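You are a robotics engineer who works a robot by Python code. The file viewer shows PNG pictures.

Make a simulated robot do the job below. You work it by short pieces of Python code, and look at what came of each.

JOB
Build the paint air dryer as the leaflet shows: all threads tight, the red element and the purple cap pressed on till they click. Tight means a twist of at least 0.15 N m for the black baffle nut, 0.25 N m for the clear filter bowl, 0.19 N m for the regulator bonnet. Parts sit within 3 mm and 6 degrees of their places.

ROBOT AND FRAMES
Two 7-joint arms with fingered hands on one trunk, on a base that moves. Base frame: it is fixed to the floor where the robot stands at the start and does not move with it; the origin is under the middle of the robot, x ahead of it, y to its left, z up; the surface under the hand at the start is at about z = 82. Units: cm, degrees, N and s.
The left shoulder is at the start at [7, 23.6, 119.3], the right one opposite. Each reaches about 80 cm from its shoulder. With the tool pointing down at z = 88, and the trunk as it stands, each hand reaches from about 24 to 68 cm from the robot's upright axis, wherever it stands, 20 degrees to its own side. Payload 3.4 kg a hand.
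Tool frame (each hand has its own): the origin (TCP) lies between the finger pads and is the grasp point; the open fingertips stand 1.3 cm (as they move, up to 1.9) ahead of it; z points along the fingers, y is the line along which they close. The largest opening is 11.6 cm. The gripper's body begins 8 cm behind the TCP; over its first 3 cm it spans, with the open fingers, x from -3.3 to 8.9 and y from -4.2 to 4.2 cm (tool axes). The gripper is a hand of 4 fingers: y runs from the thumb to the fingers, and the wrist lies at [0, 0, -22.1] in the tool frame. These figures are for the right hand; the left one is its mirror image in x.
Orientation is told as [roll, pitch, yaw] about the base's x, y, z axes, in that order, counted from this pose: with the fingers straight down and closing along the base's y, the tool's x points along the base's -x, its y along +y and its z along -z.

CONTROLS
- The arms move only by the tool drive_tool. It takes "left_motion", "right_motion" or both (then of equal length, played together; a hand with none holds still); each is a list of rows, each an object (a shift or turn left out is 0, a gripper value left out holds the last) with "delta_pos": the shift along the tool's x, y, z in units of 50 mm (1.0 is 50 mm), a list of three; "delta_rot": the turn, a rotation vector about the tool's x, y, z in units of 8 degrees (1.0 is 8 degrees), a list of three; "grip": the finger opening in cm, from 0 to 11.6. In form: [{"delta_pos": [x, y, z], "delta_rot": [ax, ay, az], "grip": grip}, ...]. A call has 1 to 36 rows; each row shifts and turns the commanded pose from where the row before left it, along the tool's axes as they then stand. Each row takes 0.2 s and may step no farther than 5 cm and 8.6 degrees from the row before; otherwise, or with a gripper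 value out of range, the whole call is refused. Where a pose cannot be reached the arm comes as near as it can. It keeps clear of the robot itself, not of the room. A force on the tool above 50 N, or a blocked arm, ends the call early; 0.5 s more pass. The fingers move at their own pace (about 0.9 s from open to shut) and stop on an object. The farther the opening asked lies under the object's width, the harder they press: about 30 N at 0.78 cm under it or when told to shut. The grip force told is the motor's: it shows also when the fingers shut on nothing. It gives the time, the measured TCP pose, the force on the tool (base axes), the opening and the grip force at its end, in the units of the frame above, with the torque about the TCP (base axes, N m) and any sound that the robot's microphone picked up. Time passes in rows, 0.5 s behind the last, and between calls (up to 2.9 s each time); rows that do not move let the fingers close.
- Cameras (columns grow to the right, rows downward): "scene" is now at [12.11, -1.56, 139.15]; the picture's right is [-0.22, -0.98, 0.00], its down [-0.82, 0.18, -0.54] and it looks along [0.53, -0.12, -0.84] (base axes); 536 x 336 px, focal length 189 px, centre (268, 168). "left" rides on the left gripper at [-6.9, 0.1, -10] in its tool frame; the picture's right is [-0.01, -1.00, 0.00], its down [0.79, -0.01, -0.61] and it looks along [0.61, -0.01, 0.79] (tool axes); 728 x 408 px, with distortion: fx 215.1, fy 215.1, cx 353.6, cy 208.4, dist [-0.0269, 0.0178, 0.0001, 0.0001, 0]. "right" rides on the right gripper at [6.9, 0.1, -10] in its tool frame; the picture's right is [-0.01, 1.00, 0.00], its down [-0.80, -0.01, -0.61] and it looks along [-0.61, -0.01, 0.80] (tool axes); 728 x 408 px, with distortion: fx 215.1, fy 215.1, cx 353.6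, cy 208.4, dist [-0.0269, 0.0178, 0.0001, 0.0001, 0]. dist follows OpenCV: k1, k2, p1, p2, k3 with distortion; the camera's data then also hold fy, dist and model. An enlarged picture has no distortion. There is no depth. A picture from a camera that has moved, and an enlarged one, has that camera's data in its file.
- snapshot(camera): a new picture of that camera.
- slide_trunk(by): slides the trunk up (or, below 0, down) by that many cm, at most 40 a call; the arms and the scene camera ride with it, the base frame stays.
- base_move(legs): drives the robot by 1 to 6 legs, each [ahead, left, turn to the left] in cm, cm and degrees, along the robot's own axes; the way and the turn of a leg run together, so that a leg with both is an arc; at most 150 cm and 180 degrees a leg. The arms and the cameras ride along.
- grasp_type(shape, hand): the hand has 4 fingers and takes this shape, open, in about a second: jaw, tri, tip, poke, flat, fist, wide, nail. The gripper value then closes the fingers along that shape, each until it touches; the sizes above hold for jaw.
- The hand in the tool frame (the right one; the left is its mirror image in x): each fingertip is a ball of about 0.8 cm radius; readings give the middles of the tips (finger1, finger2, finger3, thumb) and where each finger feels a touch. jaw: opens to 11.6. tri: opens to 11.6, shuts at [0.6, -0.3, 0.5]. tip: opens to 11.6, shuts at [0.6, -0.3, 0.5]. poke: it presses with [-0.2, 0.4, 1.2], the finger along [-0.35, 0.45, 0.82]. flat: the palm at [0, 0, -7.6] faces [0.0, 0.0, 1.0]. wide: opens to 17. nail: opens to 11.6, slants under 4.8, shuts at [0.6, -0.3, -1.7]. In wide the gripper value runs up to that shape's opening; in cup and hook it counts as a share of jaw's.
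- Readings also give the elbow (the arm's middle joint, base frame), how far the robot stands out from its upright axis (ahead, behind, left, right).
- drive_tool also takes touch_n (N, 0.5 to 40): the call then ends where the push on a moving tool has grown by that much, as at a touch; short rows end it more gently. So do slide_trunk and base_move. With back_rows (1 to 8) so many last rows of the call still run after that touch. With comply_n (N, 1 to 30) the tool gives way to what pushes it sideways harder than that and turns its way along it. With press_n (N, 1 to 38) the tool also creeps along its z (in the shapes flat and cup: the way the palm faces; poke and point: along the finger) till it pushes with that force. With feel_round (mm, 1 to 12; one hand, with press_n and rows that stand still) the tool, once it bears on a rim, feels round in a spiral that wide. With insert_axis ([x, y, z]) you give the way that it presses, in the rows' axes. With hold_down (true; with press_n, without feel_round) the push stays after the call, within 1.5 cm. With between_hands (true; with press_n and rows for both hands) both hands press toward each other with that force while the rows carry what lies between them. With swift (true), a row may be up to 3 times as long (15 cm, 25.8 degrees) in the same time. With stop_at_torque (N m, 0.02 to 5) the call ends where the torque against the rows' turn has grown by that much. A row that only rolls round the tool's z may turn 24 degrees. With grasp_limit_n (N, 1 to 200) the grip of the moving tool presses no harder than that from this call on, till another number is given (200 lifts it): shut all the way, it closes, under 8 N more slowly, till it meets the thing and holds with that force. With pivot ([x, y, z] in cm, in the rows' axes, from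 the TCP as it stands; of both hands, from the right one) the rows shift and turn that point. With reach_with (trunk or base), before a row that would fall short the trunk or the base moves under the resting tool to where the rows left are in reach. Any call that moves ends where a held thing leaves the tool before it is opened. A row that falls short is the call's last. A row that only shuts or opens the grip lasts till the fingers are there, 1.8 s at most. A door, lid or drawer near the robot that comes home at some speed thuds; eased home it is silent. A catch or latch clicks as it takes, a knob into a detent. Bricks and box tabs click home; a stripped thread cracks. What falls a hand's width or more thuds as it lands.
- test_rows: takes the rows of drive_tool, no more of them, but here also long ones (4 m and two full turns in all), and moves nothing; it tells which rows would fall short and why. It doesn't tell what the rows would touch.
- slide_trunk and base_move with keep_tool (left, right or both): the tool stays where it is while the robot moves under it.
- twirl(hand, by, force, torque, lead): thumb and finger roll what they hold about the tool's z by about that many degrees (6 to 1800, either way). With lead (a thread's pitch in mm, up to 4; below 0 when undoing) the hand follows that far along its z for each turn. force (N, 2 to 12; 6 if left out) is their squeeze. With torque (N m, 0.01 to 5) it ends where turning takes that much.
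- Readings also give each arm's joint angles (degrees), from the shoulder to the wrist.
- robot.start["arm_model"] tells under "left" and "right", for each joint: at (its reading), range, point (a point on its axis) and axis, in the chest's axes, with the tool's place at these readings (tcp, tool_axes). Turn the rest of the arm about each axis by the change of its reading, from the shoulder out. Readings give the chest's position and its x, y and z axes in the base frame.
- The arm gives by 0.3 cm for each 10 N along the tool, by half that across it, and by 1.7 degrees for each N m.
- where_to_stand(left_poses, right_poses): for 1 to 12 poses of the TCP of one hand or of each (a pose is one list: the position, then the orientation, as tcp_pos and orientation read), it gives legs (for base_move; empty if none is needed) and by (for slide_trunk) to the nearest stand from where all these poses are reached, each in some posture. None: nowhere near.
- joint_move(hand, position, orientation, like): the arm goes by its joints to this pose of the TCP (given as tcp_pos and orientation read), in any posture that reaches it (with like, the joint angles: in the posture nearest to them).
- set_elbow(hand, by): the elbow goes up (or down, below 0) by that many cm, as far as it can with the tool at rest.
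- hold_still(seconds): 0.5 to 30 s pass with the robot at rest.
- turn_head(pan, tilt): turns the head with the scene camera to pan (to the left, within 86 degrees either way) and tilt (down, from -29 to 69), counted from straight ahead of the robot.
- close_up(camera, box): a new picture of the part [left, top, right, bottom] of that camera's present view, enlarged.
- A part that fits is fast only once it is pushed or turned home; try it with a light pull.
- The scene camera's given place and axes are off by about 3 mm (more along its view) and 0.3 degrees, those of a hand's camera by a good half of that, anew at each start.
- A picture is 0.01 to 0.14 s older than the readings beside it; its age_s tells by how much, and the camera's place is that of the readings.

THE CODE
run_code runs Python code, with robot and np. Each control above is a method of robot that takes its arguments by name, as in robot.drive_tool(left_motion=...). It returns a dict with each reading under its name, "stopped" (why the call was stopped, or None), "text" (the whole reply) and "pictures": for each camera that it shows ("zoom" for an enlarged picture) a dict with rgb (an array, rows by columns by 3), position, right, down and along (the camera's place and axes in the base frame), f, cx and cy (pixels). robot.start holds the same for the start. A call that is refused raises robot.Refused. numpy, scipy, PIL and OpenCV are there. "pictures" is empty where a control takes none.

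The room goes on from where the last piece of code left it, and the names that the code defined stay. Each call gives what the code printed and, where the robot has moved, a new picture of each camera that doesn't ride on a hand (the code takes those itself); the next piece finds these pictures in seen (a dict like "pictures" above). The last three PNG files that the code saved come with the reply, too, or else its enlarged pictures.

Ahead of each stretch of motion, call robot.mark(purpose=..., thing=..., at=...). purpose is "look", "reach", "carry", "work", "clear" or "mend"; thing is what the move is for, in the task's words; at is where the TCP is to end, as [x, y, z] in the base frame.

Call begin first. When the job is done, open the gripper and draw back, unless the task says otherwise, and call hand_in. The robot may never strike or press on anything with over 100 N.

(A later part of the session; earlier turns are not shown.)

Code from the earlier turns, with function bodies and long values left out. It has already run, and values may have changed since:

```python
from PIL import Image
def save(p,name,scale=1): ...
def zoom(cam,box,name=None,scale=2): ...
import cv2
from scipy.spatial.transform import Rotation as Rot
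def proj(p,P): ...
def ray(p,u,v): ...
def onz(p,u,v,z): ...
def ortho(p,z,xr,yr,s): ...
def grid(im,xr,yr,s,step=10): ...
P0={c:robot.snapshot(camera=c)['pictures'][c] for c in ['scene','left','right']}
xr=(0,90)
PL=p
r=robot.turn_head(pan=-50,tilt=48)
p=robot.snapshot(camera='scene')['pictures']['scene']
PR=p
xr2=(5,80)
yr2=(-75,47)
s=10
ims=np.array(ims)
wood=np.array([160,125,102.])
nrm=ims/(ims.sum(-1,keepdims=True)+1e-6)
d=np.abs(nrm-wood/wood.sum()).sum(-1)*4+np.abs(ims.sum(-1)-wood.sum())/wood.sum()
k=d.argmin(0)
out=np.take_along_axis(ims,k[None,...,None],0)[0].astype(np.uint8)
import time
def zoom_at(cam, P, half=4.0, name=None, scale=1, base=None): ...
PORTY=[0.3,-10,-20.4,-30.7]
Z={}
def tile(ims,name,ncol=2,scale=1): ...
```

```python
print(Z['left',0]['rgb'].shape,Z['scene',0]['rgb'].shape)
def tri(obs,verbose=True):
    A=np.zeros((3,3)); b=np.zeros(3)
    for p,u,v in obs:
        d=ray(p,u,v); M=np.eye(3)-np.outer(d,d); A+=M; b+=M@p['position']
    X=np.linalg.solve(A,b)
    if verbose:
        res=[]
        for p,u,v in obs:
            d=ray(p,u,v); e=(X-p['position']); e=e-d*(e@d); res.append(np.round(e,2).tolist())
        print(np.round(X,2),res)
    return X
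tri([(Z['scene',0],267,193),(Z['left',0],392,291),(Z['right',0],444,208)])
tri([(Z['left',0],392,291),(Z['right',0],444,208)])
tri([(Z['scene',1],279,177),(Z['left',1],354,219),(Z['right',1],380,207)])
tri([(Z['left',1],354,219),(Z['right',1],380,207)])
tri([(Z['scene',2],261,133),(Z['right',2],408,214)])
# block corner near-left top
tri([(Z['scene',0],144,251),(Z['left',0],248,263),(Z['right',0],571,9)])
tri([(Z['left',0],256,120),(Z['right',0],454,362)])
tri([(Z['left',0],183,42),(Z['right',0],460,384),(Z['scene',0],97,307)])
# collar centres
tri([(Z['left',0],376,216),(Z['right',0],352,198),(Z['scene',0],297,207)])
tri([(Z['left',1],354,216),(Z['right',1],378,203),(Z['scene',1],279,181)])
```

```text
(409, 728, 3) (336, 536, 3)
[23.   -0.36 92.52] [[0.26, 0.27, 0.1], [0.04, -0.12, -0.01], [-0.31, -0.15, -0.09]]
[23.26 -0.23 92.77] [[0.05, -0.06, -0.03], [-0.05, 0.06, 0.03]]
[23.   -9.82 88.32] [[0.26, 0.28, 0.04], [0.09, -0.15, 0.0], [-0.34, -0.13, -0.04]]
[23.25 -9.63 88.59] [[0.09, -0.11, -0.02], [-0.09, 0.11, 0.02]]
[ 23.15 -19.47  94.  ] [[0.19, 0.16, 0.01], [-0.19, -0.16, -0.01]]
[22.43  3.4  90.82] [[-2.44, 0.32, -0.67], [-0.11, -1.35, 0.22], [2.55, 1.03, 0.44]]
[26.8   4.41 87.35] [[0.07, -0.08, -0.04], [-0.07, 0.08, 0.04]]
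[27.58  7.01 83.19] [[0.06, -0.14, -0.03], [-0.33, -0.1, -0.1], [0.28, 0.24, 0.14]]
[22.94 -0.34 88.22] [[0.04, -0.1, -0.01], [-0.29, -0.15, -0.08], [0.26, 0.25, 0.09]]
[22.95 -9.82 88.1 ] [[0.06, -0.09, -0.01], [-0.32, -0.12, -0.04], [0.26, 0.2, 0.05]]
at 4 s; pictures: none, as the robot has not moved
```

```python
R0=np.diag([-1.,1,-1])
def Rof(o): return Rot.from_euler('xyz',o,degrees=True).as_matrix()@R0
def oof(R): return Rot.from_matrix(R@R0.T).as_euler('xyz',degrees=True)
S=dict(r)
def upd(r):
    global S
    if r is not None and 'right_tcp_pos' in r: S=r
    return r
def pose(h): return np.array(S[h+'_tcp_pos'],float),Rof(S[h+'_orientation'])
def row(p0,Ra,p1,Rb,grip=None):
    d={'delta_pos':(Ra.T@(np.array(p1)-p0)/5).tolist(),'delta_rot':(Rot.from_matrix(Ra.T@Rb).as_rotvec(degrees=True)/8).tolist()}
    if grip is not None: d['grip']=float(grip)
    return d
AM=robot.start['arm_model']
def fk(h,q,full=False):
    m=AM[h]; R=np.eye(3); t=np.zeros(3); pts=[]; axs=[]
    for i in range(7):
        a=np.array(m['axis'][i]); a=a/np.linalg.norm(a); p=np.array(m['point'][i])
        pts.append(R@p+t); axs.append(R@a)
        Ri=Rot.from_rotvec(a*np.radians(q[i]-m['at'][i])).as_matrix()
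        t=t+R@(p-Ri@p); R=R@Ri
    P=R@np.array(m['tcp'])+t; Rt=R@np.array(m['tool_axes']).T
    return (P,Rt,np.array(pts),np.array(axs)) if full else (P,Rt)
print(fk('right',S['right_joint angles']))
def T(h,pos,o):
    p0,Ra=pose(h)
    t=robot.test_rows(**{h+'_motion':[row(p0,Ra,pos,Rof(o))]})
    return t['text']
for pos,o in [([23.2,-0.2,89],[0,0,0]),([23.2,-0.2,89],[0,0,76]),([23.2,-19.4,89],[0,0,76]),([23.2,-19.4,89],[0,0,0]),([23.2,-29,89],[0,0,0]),([66,-37,84],[0,0,76]),([66,-37,84],[0,0,0]),([63,-50,84],[0,0,76])]:
    print(pos,o,T('right',pos,o))
w=robot.where_to_stand(right_poses=[[66,-37,84,0,0,76],[63,-50,84,0,0,76]]); print(w['text'])
w=robot.where_to_stand(right_poses=[[66,-37,84,0,0,76],[63,-50,84,0,0,76],[23.2,-0.2,88,0,0,76],[23.2,-19.4,88,0,0,76]]); print(w['text'])
```

```text
(array([ 28.56404266, -19.18039   ,  -2.43626437]), array([[-1.00000448e+00,  9.69007012e-05,  2.33778471e-03],
       [ 9.77198173e-05,  9.99999575e-01,  1.00018533e-03],
       [-2.33768794e-03,  1.00040737e-03, -1.00000407e+00]]))
[23.2, -0.2, 89] [0, 0, 0] right hand would fall short: row 1 (row 1: joint 2, 4, 7 at its end (1 is at the shoulder); short by 17.8 cm and 0.0 degrees; another posture of the arm reaches the last pose; with reach_with the robot looks for a place from which the rows are in reach)
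right fingertips at the last pose, as now bent (base frame): [[21.2, 6.4, 88.6], [25.0, 6.4, 88.6], [25.0, -6.8, 88.6], [21.2, -6.8, 88.6]]
[23.2, -0.2, 89] [0, 0, 76] right hand would fall short: row 1 (row 1: joint 1, 2 at its end (1 is at the shoulder); short by 12.2 cm and 27.0 degrees; another posture of the arm reaches the last pose; with reach_with the robot looks for a place from which the rows are in reach)
right fingertips at the last pose, as now bent (base frame): [[16.2, -0.4, 88.6], [17.1, 3.2, 88.6], [29.9, 0.0, 88.6], [29.0, -3.7, 88.6]]
[23.2, -19.4, 89] [0, 0, 76] right hand would fall short: row 1 (row 1: joint 4 at its end (1 is at the shoulder); short by 19.9 cm and 53.0 degrees; the last pose is in reach with the trunk moved by 10.0 cm; with reach_with the robot looks for a place from which the rows are in reach)
right fingertips at the last pose, as now bent (base frame): [[16.2, -19.6, 88.6], [17.1, -16.0, 88.6], [29.9, -19.2, 88.6], [29.0, -22.9, 88.6]]
[23.2, -19.4, 89] [0, 0, 0] right hand would fall short: row 1 (row 1: joint 4 at its end (1 is at the shoulder); short by 19.7 cm and 0.0 degrees; the last pose is in reach with the trunk moved by 10.0 cm; with reach_with the robot looks for a place from which the rows are in reach)
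right fingertips at the last pose, as now bent (base frame): [[21.2, -12.8, 88.6], [25.0, -12.8, 88.6], [24.9, -26.0, 88.6], [21.1, -26.0, 88.6]]
[23.2, -29, 89] [0, 0, 0] right hand would fall short: row 1 (row 1: joint 4 at its end (1 is at the shoulder); short by 21.3 cm and 0.0 degrees; the last pose is in reach with the trunk moved by 10.0 cm; with reach_with the robot looks for a place from which the rows are in reach)
right fingertips at the last pose, as now bent (base frame): [[21.1, -22.4, 88.6], [24.9, -22.4, 88.6], [24.9, -35.6, 88.6], [21.1, -35.6, 88.6]]
[66, -37, 84] [0, 0, 76] right hand would fall short: row 1 (row 1: joint 1, 2 at its end (1 is at the shoulder); short by 12.1 cm and 17.0 degrees; no clear posture reaches the last pose from here; it does with the base 10.0 cm ahead and 0.0 to the left; it does with the tool turned by [-7.0, -29.0, 0.0] degrees about the base axes; with reach_with the robot looks for a place from which the rows are in reach)
right fingertips at the last pose, as now bent (base frame): [[59.0, -37.3, 83.7], [59.9, -33.6, 83.7], [72.7, -36.8, 83.7], [71.8, -40.5, 83.7]]
[66, -37, 84] [0, 0, 0] right hand would fall short: row 1 (row 1: joint 1, 2 at its end (1 is at the shoulder); short by 12.1 cm and 0.0 degrees; no clear posture reaches the last pose from here; it does with the base 10.0 cm ahead and 0.0 to the left; it does with the tool turned by [0.0, -30.0, 0.0] degrees about the base axes; with reach_with the robot looks for a place from which the rows are in reach)
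right fingertips at the last pose, as now bent (base frame): [[63.9, -30.5, 83.7], [67.7, -30.5, 83.7], [67.7, -43.7, 83.7], [63.9, -43.7, 83.7]]
[63, -50, 84] [0, 0, 76] right hand would fall short: row 1 (row 1: joint 1, 2 at its end (1 is at the shoulder); short by 10.9 cm and 15.0 degrees; no clear posture reaches the last pose from here; it does with the base 10.0 cm ahead and 0.0 to the left and the trunk moved by -15.0; it does with the tool turned by [-7.0, -29.0, 0.0] degrees about the base axes; with reach_with the robot looks for a place from which the rows are in reach)
right fingertips at the last pose, as now bent (base frame): [[55.9, -50.3, 83.7], [56.9, -46.6, 83.7], [69.7, -49.8, 83.7], [68.7, -53.5, 83.7]]
legs: [[7.5, -15.0, 0.0], [0.0, 0.0, 30.0]]
by: 0.0
legs: [[7.5, -22.5, 0.0], [0.0, 0.0, 30.0]]
by: 10.0
at 4 s; pictures: scene
```

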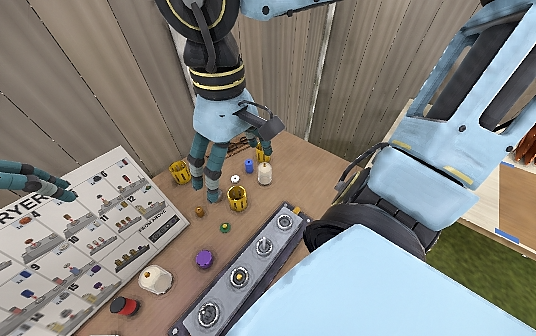

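```python
t0=time.time()
w=robot.where_to_stand(right_poses=[[30,-10,88,0,0,45]]); print({k:v for k,v in w.items() if k!='text'},time.time()-t0)
for z in [88,78,68]:
    print('z',z)
    for x in [10,15,20,25,30]:
        line=''
        for y in [30,20,10,0,-10,-20,-30]:
            w=robot.where_to_stand(right_poses=[[x,y,z,0,0,45]])
            line+=' %6s'%(('X' if w['legs'] else 'ok%+d'%w['by']) if w.get('legs') is not None else '--')
        print(x,line)
print(time.time()-t0)
```

```text
{'stopped': None, 'legs': [], 'by': 0.0, 'pictures': {}} 0.3547403812408447
z 88
10       X      X      X      X  ok+20  ok+20  ok+20
15       X      X  ok+10  ok+10  ok+10  ok+20  ok+20
20       X      X   ok+0   ok+0  ok+10  ok+10  ok+10
25       X      X   ok+0   ok+0   ok+0  ok+10  ok+10
30       X      X   ok+0   ok+0   ok+0   ok+0   ok+0
z 78
10       X      X  ok+10  ok+10  ok+10  ok+10  ok+10
15       X      X   ok+0   ok+0   ok+0  ok+10  ok+10
20       X      X   ok+0   ok+0   ok+0   ok+0   ok+0
25       X      X   ok+0   ok+0   ok+0   ok+0   ok+0
30       X      X   ok+0   ok+0   ok+0   ok+0   ok+0
z 68
10       X      X   ok+0   ok+0   ok+0   ok+0   ok+0
15       X      X   ok+0   ok+0   ok+0   ok+0   ok+0
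20       X      X   ok+0   ok+0   ok+0   ok+0   ok+0
25       X      X  ok-10   ok+0   ok+0   ok+0   ok+0
30       X      X  ok-10   ok+0   ok+0   ok+0   ok+0
41.00316619873047
at 4 s; pictures: scene
```

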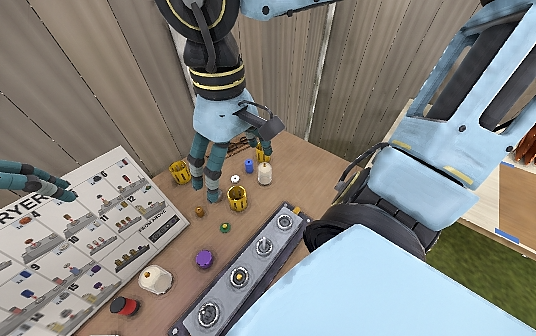

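```python
PARTS={'bronze':(48,-15.5,83.5),'red':(40,11.5,85),'white':(50.3,-33.5,82.5),'blue':(49.5,-40.5,84.5),'bowlA':(36.5,18.5,86),'bowlB':(39.5,3.8,86),'bowlC':(41,-40.5,86),
'guardA':(41,-26.5,85),'guardB':(49.5,-49,85),'guardC':(66.5,-20.5,85),'green':(38,-17.3,82.5),'bonnet':(50,-23.5,83.5),'purple':(35,-7,83),'rack':(64.5,-43.5,83)}
V0={}
for cam in ['scene','left','right']:
    b=robot.snapshot(camera=cam)['pictures'][cam]; H,W=b['rgb'].shape[:2]
    for n,P in PARTS.items():
        uv=proj(b,P)
        if 0<uv[0]<W and 0<uv[1]<H:
            V0[cam,n]=zoom_at(cam,P,5.5 if n[:4] in('bowl','guar') else 3,base=b); V0[cam,n]['cam']=cam
for k in Z: Z[k]['cam']=k[0]
def crop(p,P,half):
    uv=proj(p,P); d=np.dot(np.array(P)-p['position'],p['along']); h=int(half*p['f']/d)
    H,W=p['rgb'].shape[:2]
    u0=int(max(0,uv[0]-h)); v0=int(max(0,uv[1]-h)); q=dict(p)
    q['rgb']=p['rgb'][v0:int(min(H,uv[1]+h)),u0:int(min(W,uv[0]+h))]; q['cx']=p['cx']-u0; q['cy']=p['cy']-v0
    return q
def resz(p,size):
    H,W=p['rgb'].shape[:2]; s=size/max(H,W); q=dict(p)
    q['rgb']=cv2.resize(p['rgb'],None,fx=s,fy=s,interpolation=cv2.INTER_CUBIC)
    q['f']=p['f']*s; q['cx']=p['cx']*s; q['cy']=p['cy']*s
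    if 'fy' in p: q['fy']=p['fy']*s
    return q
def circ(c,r,n=72):
    a=np.linspace(0,2*np.pi,n,endpoint=False)
    return np.array(c,float)+np.stack([r*np.cos(a),r*np.sin(a),0*a],1)
def draw(p,circs,col=(0,255,0),n=36):
    im=p['rgb'].copy()
    for c,r in circs:
        for u,v in proj(p,circ(c,r,n)):
            if abs(u)<1e4 and abs(v)<1e4: cv2.circle(im,(int(round((u-0.5)*16)),int(round((v-0.5)*16))),14,col,-1,cv2.LINE_AA,4)
    return im
names=['bronze','white','blue','green','bonnet','purple']
ims=[resz(crop(V0[c,n],PARTS[n],3.6),240) for c in ['left','right','scene'] for n in names]
tile(ims,'a.png',6)
names=['red','bowlA','bowlB','bowlC','guardA']
ims=[resz(crop(V0[c,n],PARTS[n],6.5),290) if (c,n) in V0 else np.zeros((10,10,3),np.uint8) for c in ['left','right','scene'] for n in names]
tile(ims,'b.png',5)
```

```text
at 4 s; pictures: a.png, b.png
```

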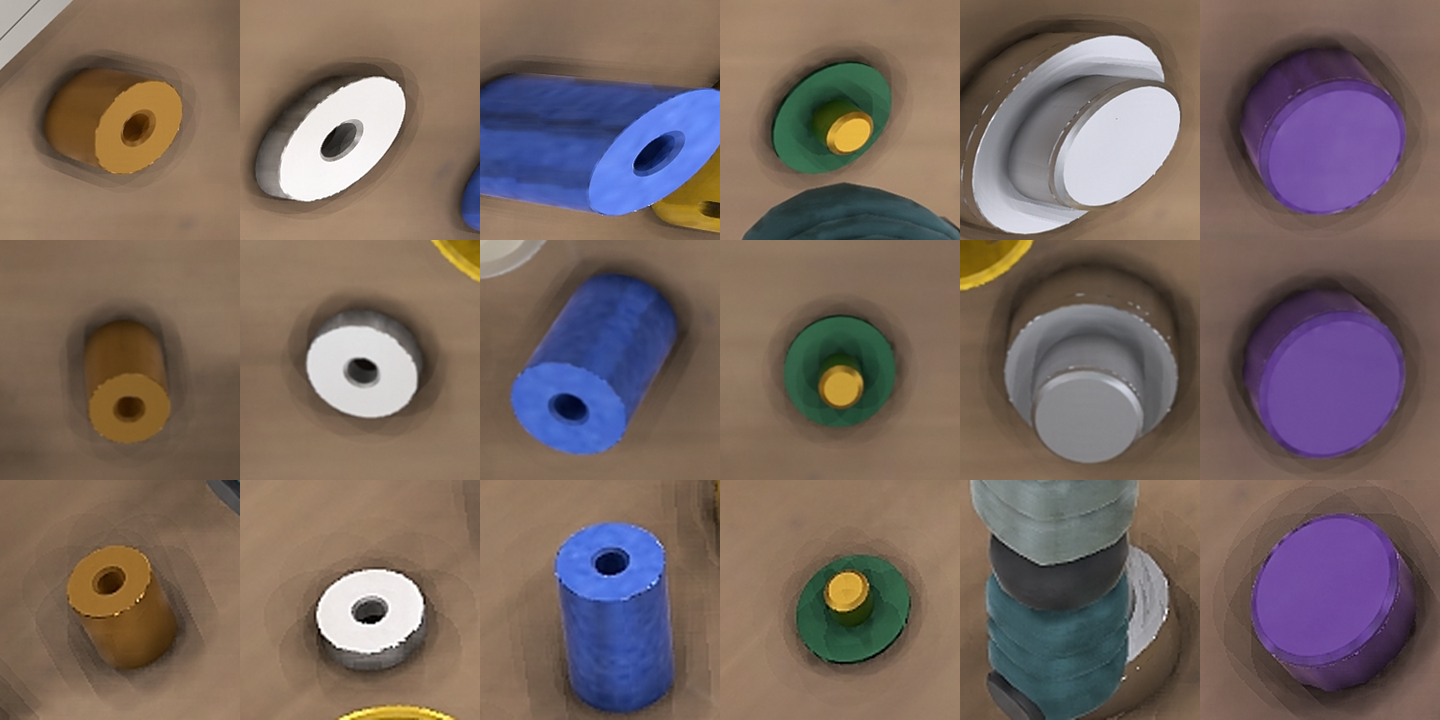

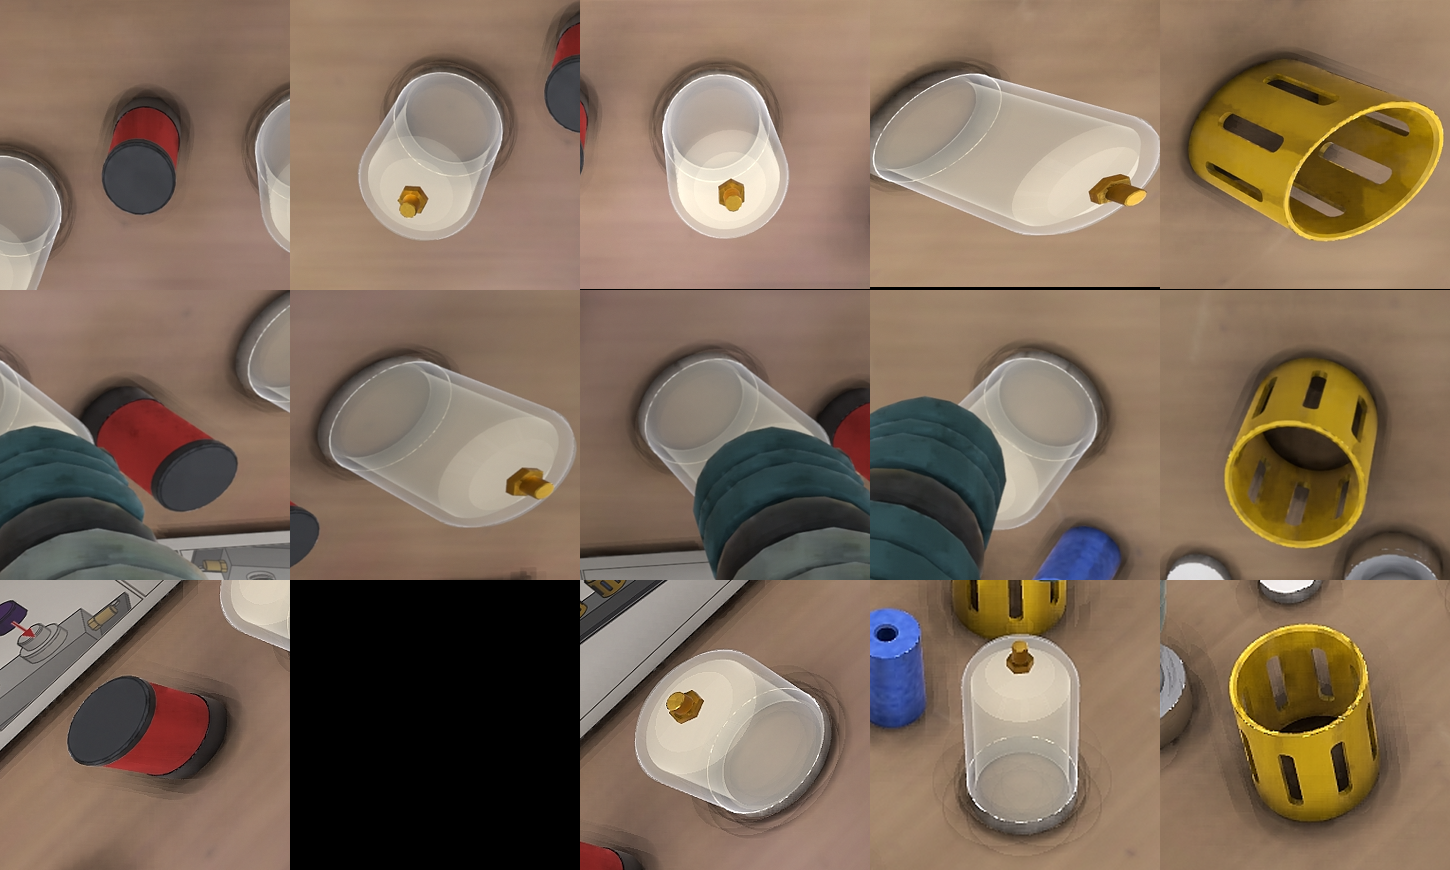

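```python
picksA={'left':dict(bronze=(138,127),white=(102,139),blue=(178,151),green=(131,134),bonnet=(161,146),purple=(133,146)),
'right':dict(bronze=(129,167),white=(122,130),blue=(90,168),green=(121,146),bonnet=(128,178),purple=(130,146)),
'scene':dict(bronze=(109,100),white=(130,130),blue=(131,81),green=(127,111),purple=(126,106))}
picksB={'left':dict(red=(139,177),bowlA=(118,210),bowlB=(154,203),bowlC=(266,197),guardA=(202,170)),
'right':dict(red=(197,181),bowlA=(254,201),guardA=(135,194)),'scene':dict(red=(110,140),bowlB=(94,120),bowlC=(149,66),guardA=(139,100))}
OBS={}
for pk,half,sz in [(picksA,3.6,240),(picksB,6.5,290)]:
    for c in pk:
        for n,uv in pk[c].items():
            OBS.setdefault(n,[]).append((resz(crop(V0[c,n],PARTS[n],half),sz),*uv))
OBS['rod1']=[(Z['scene',0],267,193),(Z['left',0],392,291),(Z['right',0],444,208)]
OBS['nip']=[(Z['scene',1],279,177),(Z['left',1],354,219),(Z['right',1],380,207)]
OBS['rod3']=[(Z['scene',2],261,133),(Z['right',2],408,214)]
OBS['bolt']=[(Z['left',0],183,42),(Z['right',0],460,384),(Z['scene',0],97,307)]
from scipy.optimize import least_squares
CAL={c:np.zeros(6) for c in ['scene','left','right']}
def cor(p,cal=None):
    if p.get('corrected'): return p
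    k=(cal or CAL)[p['cam']]
    R=np.array([p['right'],p['down'],p['along']],float).T
    U,_,Vt=np.linalg.svd(R); R=U@Vt
    q=dict(p); q['position']=p['position']+R@k[:3]; R2=R@Rot.from_rotvec(k[3:],degrees=True).as_matrix()
    q['right'],q['down'],q['along']=R2.T; q['corrected']=True
    return q
SIG={'scene':np.array([.3,.3,.45,.3,.3,.3]),'left':np.array([.17,.17,.25,.17,.17,.17]),'right':np.array([.17,.17,.25,.17,.17,.17])}
nm=list(OBS); X0=np.array([tri(OBS[n],False) for n in nm])
def res(x):
    cal={c:x[6*i:6*i+6] for i,c in enumerate(CAL)}; X=x[18:].reshape(-1,3); o=[]
    for n,P in zip(nm,X):
        for p,u,v in OBS[n]: o+=list((proj(cor(p,cal),P)-[u,v])/1.5)
    for c in cal: o+=list(cal[c]/SIG[c])
    return np.array(o)
sol=least_squares(res,np.r_[np.zeros(18),X0.ravel()])
for i,c in enumerate(CAL): CAL[c]=sol.x[6*i:6*i+6]; print(c,np.round(CAL[c],2))
TOP=dict(zip(nm,sol.x[18:].reshape(-1,3)))
for n in nm: print(n,np.round(TOP[n],2))
print(np.std(sol.fun[:-18])*1.5)
```

```text
scene [-0.45 -0.14 -0.22  0.07  0.14  0.22]
left [ 0.    0.06 -0.13  0.08  0.21 -0.02]
right [-0.08 -0.17  0.1   0.12  0.09  0.1 ]
bronze [ 48.2  -15.33  85.31]
white [ 50.03 -33.27  82.89]
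blue [ 49.17 -40.44  86.91]
green [ 38.11 -17.33  83.63]
bonnet [ 49.77 -23.09  86.44]
purple [35.02 -7.14 84.73]
red [39.88 11.43 88.75]
bowlA [36.42 18.23 92.13]
bowlB [39.31  3.79 92.03]
bowlC [ 40.91 -40.32  91.77]
guardA [ 41.23 -26.47  88.82]
rod1 [23.16 -0.38 92.75]
nip [23.17 -9.8  88.6 ]
rod3 [ 23.18 -19.31  94.58]
bolt [27.72  6.96 83.47]
0.6414683230973377
at 4 s; pictures: none, as the robot has not moved
```

```python
def chest():
    return np.array(S['chest position'],float),np.array(S['chest axes'],float).T
def ik(h,pos,R,q0,ch=None,elbow=None,w_el=0.02):
    cp,cR=ch or chest(); pl=cR.T@(np.array(pos,float)-cp); Rl=cR.T@R
    rng=np.array(AM[h]['range'],float)
    def f(q):
        P,Rt,pts,_=fk(h,q,True)
        e=list(P-pl)+list(Rot.from_matrix(Rl.T@Rt).as_rotvec(degrees=True)*0.3)
        e+=list((q-q0)*0.0005)
        if elbow is not None: e.append((pts[3][2]-elbow)*w_el)
        return np.array(e)
    s=least_squares(f,np.clip(q0,rng[:,0]+.1,rng[:,1]-.1),bounds=(rng[:,0],rng[:,1]))
    P,Rt,pts,_=fk(h,s.x,True)
    return s.x,np.linalg.norm(s.fun[:6]),cp+cR@pts[3]
def standch(x,y,hd,tr): return np.array([x+.24,y,119.43+tr]),Rot.from_euler('z',hd,degrees=True).as_matrix()
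ch=standch(2,-24,30,10)
np.set_printoptions(suppress=True,precision=2,linewidth=150)
for pos in [[66,-37,84],[63,-50,84],[65,-38,95],[23.2,-0.3,88],[23.2,-0.3,97],[23.2,-19.3,88],[23.2,-19.3,97]]:
    for el in [-15,-5]:
        best=None
        for q0 in [[40,30,60,80,60,80,0],[0,60,70,90,0,80,0],[40,30,-60,80,-60,80,0],[60,20,90,60,90,-90,0],[20,60,60,100,-60,90,100]]:
            q,e,E=ik('right',pos,Rof([0,0,76]),np.array(q0,float),ch,el)
            c=e*10+abs(E[2]-ch[0][2]-el)*0.1+(q[5]<0)*1
            if best is None or c<best[0]: best=(c,q,e,E)
        print(pos,el,np.round(best[1]),round(best[2],2),np.round(best[3]))
```

```text
[66, -37, 84] -15 [ 56. -12.  82.  65. 121.  77. -10.] 0.0 [ 38. -27. 114.]
[66, -37, 84] -5 [ 83.  -4. 129.  65.  78.  52. -15.] 0.0 [ 43. -28. 125.]
[63, -50, 84] -15 [ 57.  -2.  93.  73. 121.  77. -31.] 0.0 [ 41. -31. 114.]
[63, -50, 84] -5 [ 82.   7. 128.  73.  86.  53. -37.] 0.0 [ 46. -33. 124.]
[65, -38, 95] -15 [  26.   51.  -17.   84. -127.   98.   50.] 0.0 [ 39. -54. 114.]
[65, -38, 95] -5 [ 80. -19.  99.  84.  98.  77. -23.] 0.0 [ 40. -23. 124.]
[23.2, -0.3, 88] -15 [  57.   -1.  -96.   89. -123.   85.  138.] 0.0 [ 38. -27. 114.]
[23.2, -0.3, 88] -5 [  82.   -9. -118.   89.  -99.   63.  146.] 0.0 [ 39. -22. 124.]
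[23.2, -0.3, 97] -15 [  56.   -1.  -82.   98. -124.  102.  138.] 0.0 [ 38. -27. 114.]
[23.2, -0.3, 97] -5 [  80.   -2. -101.   98. -101.   81.  146.] 0.0 [ 41. -24. 124.]
[23.2, -19.3, 88] -15 [  53.   33. -105.  131. -136.   86.  148.] 0.0 [ 43. -42. 114.]
[23.2, -19.3, 88] -5 [  82.   19. -129.  131. -125.   66.  166.] 0.0 [ 46. -34. 124.]
[23.2, -19.3, 97] -15 [  52.   33.  -89.  142. -126.  102.  149.] 0.0 [ 43. -42. 114.]
[23.2, -19.3, 97] -5 [  80.   29. -109.  142. -114.   83.  160.] 0.0 [ 47. -38. 124.]
at 4 s; pictures: none, as the robot has not moved
```

```python
def brief(r,h='right'):
    upd(r)
    s='t=%.1f %s pos %s ori %s F %s T %s open %.2f gf %.1f stopped=%s'%(r['clock'],h,r[h+'_tcp_pos'],r[h+'_orientation'],r[h+'_force'],r[h+'_wrist_torque'],r[h+'_opening'],r[h+'_gripper_force'],r['stopped'])
    known=('clock','left_','right_','trunk travel','robot x','stands out','chest ','head pan')
    extra=[l for l in r['text'].split('\n') if not l.startswith(known) or (l.startswith(h) and not l.split(':')[0][len(h)+1:] in ('tcp_pos','orientation','force','wrist_torque','opening','gripper_force','shape','fingertips','joint angles','elbow'))]
    print(s,*extra,sep='\n   ')
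    return r
robot.mark(purpose='reach',thing='O-ring',at=[66,-37,84])
brief(robot.slide_trunk(by=10))
r=brief(robot.base_move(legs=[[-4.3,-24.0,30]]))
r=upd(robot.turn_head(pan=-18,tilt=58))
print(r['text'])
```

```text
t=5.8 right pos [29.12, -19.37, 126.77] ori [0.1, 0.1, 0.1] F [0.0, -0.1, 0.3] T [-0.01, 0.01, 0.01] open 11.59 gf 0.0 stopped=None
t=8.5 right pos [36.76, -25.76, 126.68] ori [0.2, 0.2, 30.4] F [-0.3, 0.0, 0.3] T [0.0, -0.03, 0.01] open 11.59 gf 0.1 stopped=None
clock: 9.9
left_tcp_pos: [38.4, 6.62, 126.19]
left_orientation: [0.2, 0.0, 30.4]
left_force: [-0.4, 0.2, -0.1]
left_wrist_torque: [0.0, -0.04, 0.0]
left_opening: 11.6
left_gripper_force: 0.2
left_shape: jaw
left_fingertips: [[-1.9, 6.57, 0.56], [1.89, 6.66, 0.46], [1.89, -6.59, 0.46], [-1.92, -6.66, 0.52]]
left_joint angles: [113.5, 25.2, -86.9, 84.8, -69.6, 104.5, -27.3]
left_elbow: [12.23, 19.95, 139.72]
right_tcp_pos: [36.94, -25.85, 126.77]
right_orientation: [0.2, 0.2, 30.4]
right_force: [0.9, -0.2, -0.3]
right_wrist_torque: [-0.01, 0.01, 0.0]
right_opening: 11.59
right_gripper_force: 0.0
right_shape: jaw
right_fingertips: [[1.91, 6.62, 0.55], [-1.81, 6.59, 0.51], [-1.91, -6.62, 0.52], [1.85, -6.64, 0.47]]
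right_joint angles: [9.7, 143.0, 27.6, 130.2, -27.1, 79.3, 133.0]
right_elbow: [26.73, -54.73, 152.27]
trunk travel left (down, up): [-80.0, 14.0]
robot x, y, heading: [2.29, -23.58, 30.3]
stands out: [56.3, 26.3, 39.1, 46.4]
chest position: [2.31, -23.75, 129.29]
chest axes: [[0.8625, 0.5061, -0.0021], [-0.5061, 0.8625, 0.0004], [0.002, 0.0007, 1.0]]
head pan, tilt: [-18.1, 57.9]
at 10 s; pictures: scene
```

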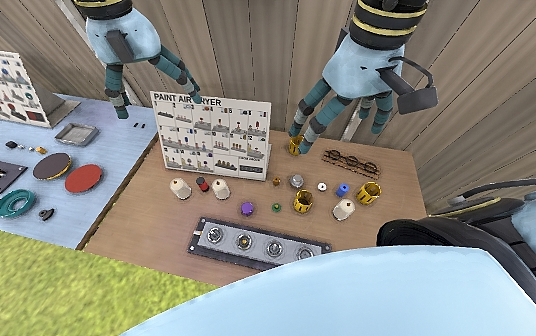

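```python
zoom('scene',[0,110,110,180],'a.png',2)
PS=robot.snapshot(camera='scene')['pictures']['scene']; PS['cam']='scene'
zz=zoom('scene',[310,135,400,191],'b.png',2); zz['cam']='scene'; V1={('scene','rack'):zz}
l=robot.snapshot(camera='left')['pictures']['left']; rr=robot.snapshot(camera='right')['pictures']['right']
tile([l,rr],'c.png',2)
```

```text
at 10 s; pictures: a.png, b.png, c.png
```

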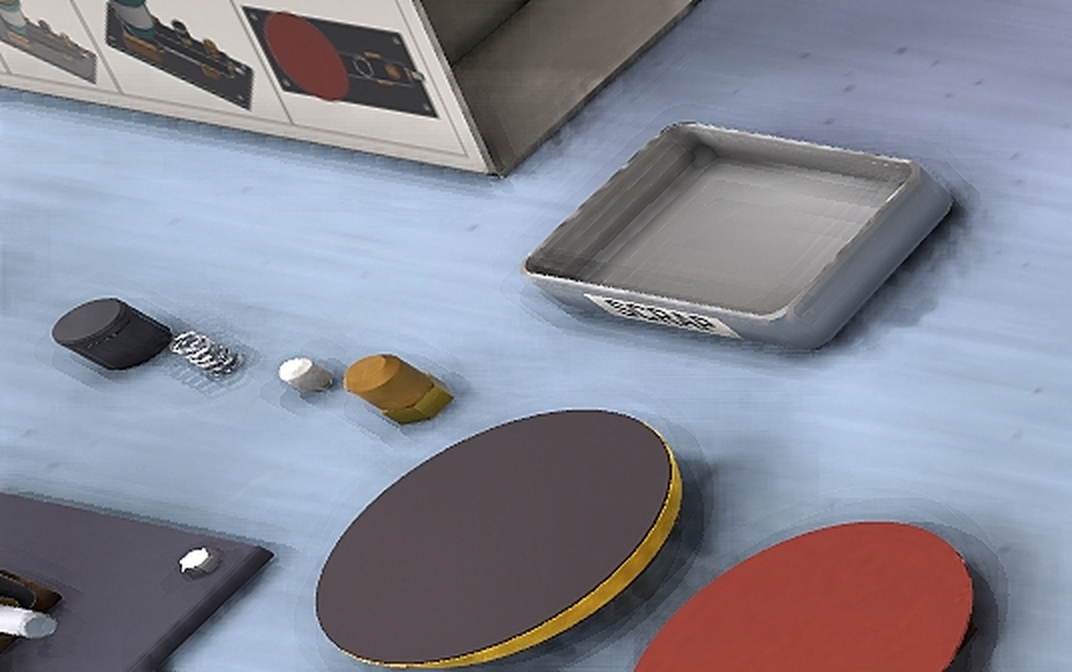

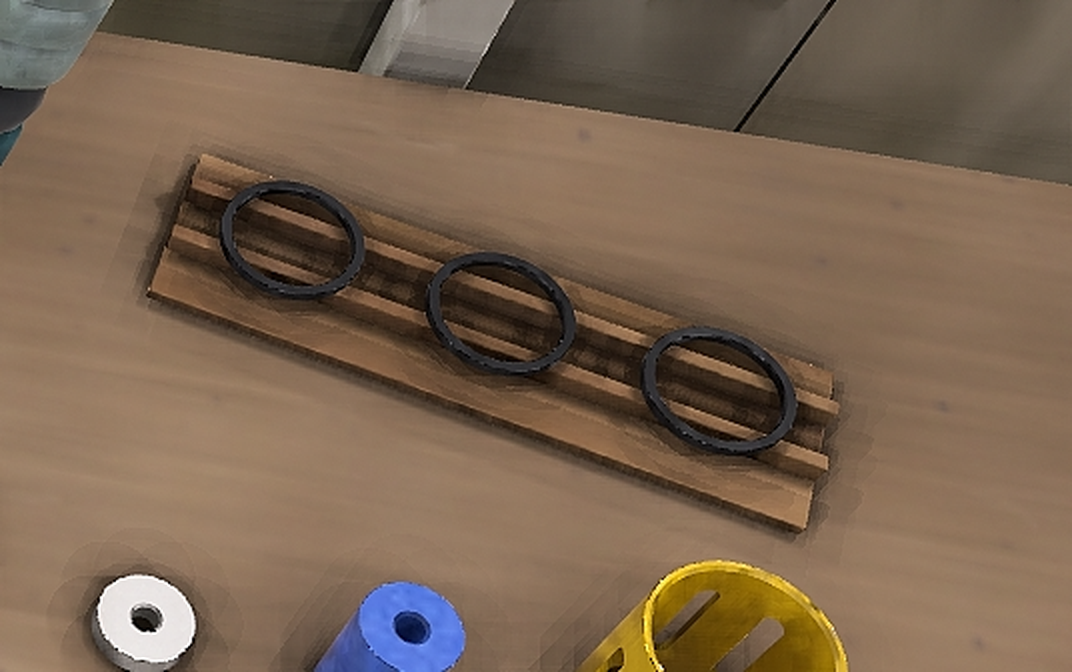

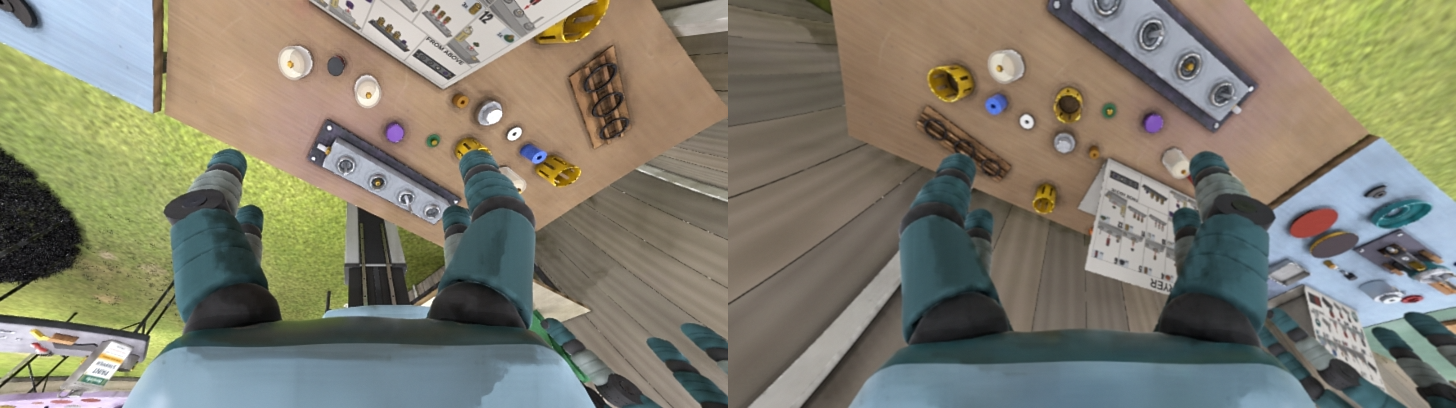

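```python
zoom('right',[300,150,420,260],'a.png',1.6)
RING0=[onz(cor(zz),u/2,v/2,83.6) for u,v in [(292,240),(501,313),(718,390)]]; print(RING0)
PORT=[np.array([23.17,y,88.3]) for y in (-0.35,-9.83,-19.31,-28.8)]
for cam in ['scene','left','right']:
    b=robot.snapshot(camera=cam)['pictures'][cam]; H,W=b['rgb'].shape[:2]
    items=dict(PARTS); items.update({'ring%d'%i:RING0[i] for i in range(3)}); items.update({'port%d'%i:PORT[i] for i in range(4)}); items.pop('rack')
    for n,P in items.items():
        uv=proj(b,P)
        if 0<uv[0]<W and 0<uv[1]<H:
            V1[cam,n]=zoom_at(cam,P,5.5 if n[:4] in('bowl','guar') else 3.5,base=b); V1[cam,n]['cam']=cam
def show(items,name,ncol=4,size=350,half=4):
    # items: (view, centre, circles)
    ims=[]
    for it in items:
        p,P,cs=it[:3]; q=resz(crop(cor(p),P,it[3] if len(it)>3 else half),size); ims.append(draw(q,cs))
    tile(ims,name,ncol)
show([(V1[c,'port%d'%i],PORT[i],[(PORT[i],1.85)]) for c in ['scene','left','right'] for i in range(4)],'b.png',4,300)
show([(V1[c,'ring%d'%i],RING0[i],[(RING0[i],2.3)]) for c in ['scene','left','right'] for i in range(3)],'c.png',3,300)
```

```text
[array([ 65.93, -37.27,  83.6 ]), array([ 64.25, -44.56,  83.6 ]), array([ 62.52, -51.81,  83.6 ])]
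Traceback (most recent call last):
  File "code24", line 18, in <module>
    show([(V1[c,'port%d'%i],PORT[i],[(PORT[i],1.85)]) for c in ['scene','left','right'] for i in range(4)],'b.png',4,300)
           ~~^^^^^^^^^^^^^^
KeyError: ('right', 'port3')
at 10 s; pictures: a.png
```

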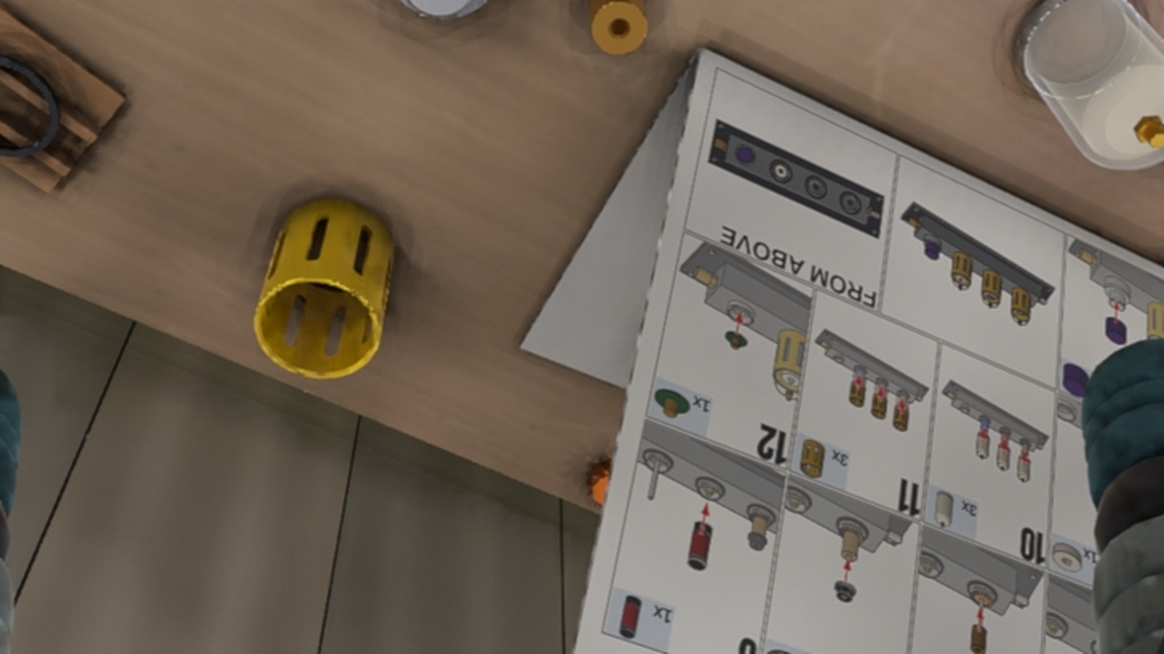

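```python
show([(V1[c,'port%d'%i],PORT[i],[(PORT[i],1.85)]) for c in ['scene','left','right'] for i in range(4) if (c,'port%d'%i) in V1],'b.png',4,300)
show([(V1[c,'ring%d'%i],RING0[i],[(RING0[i],2.3)]) for c in ['scene','left','right'] for i in range(3)],'c.png',3,300)
```

```text
at 10 s; pictures: b.png, c.png
```

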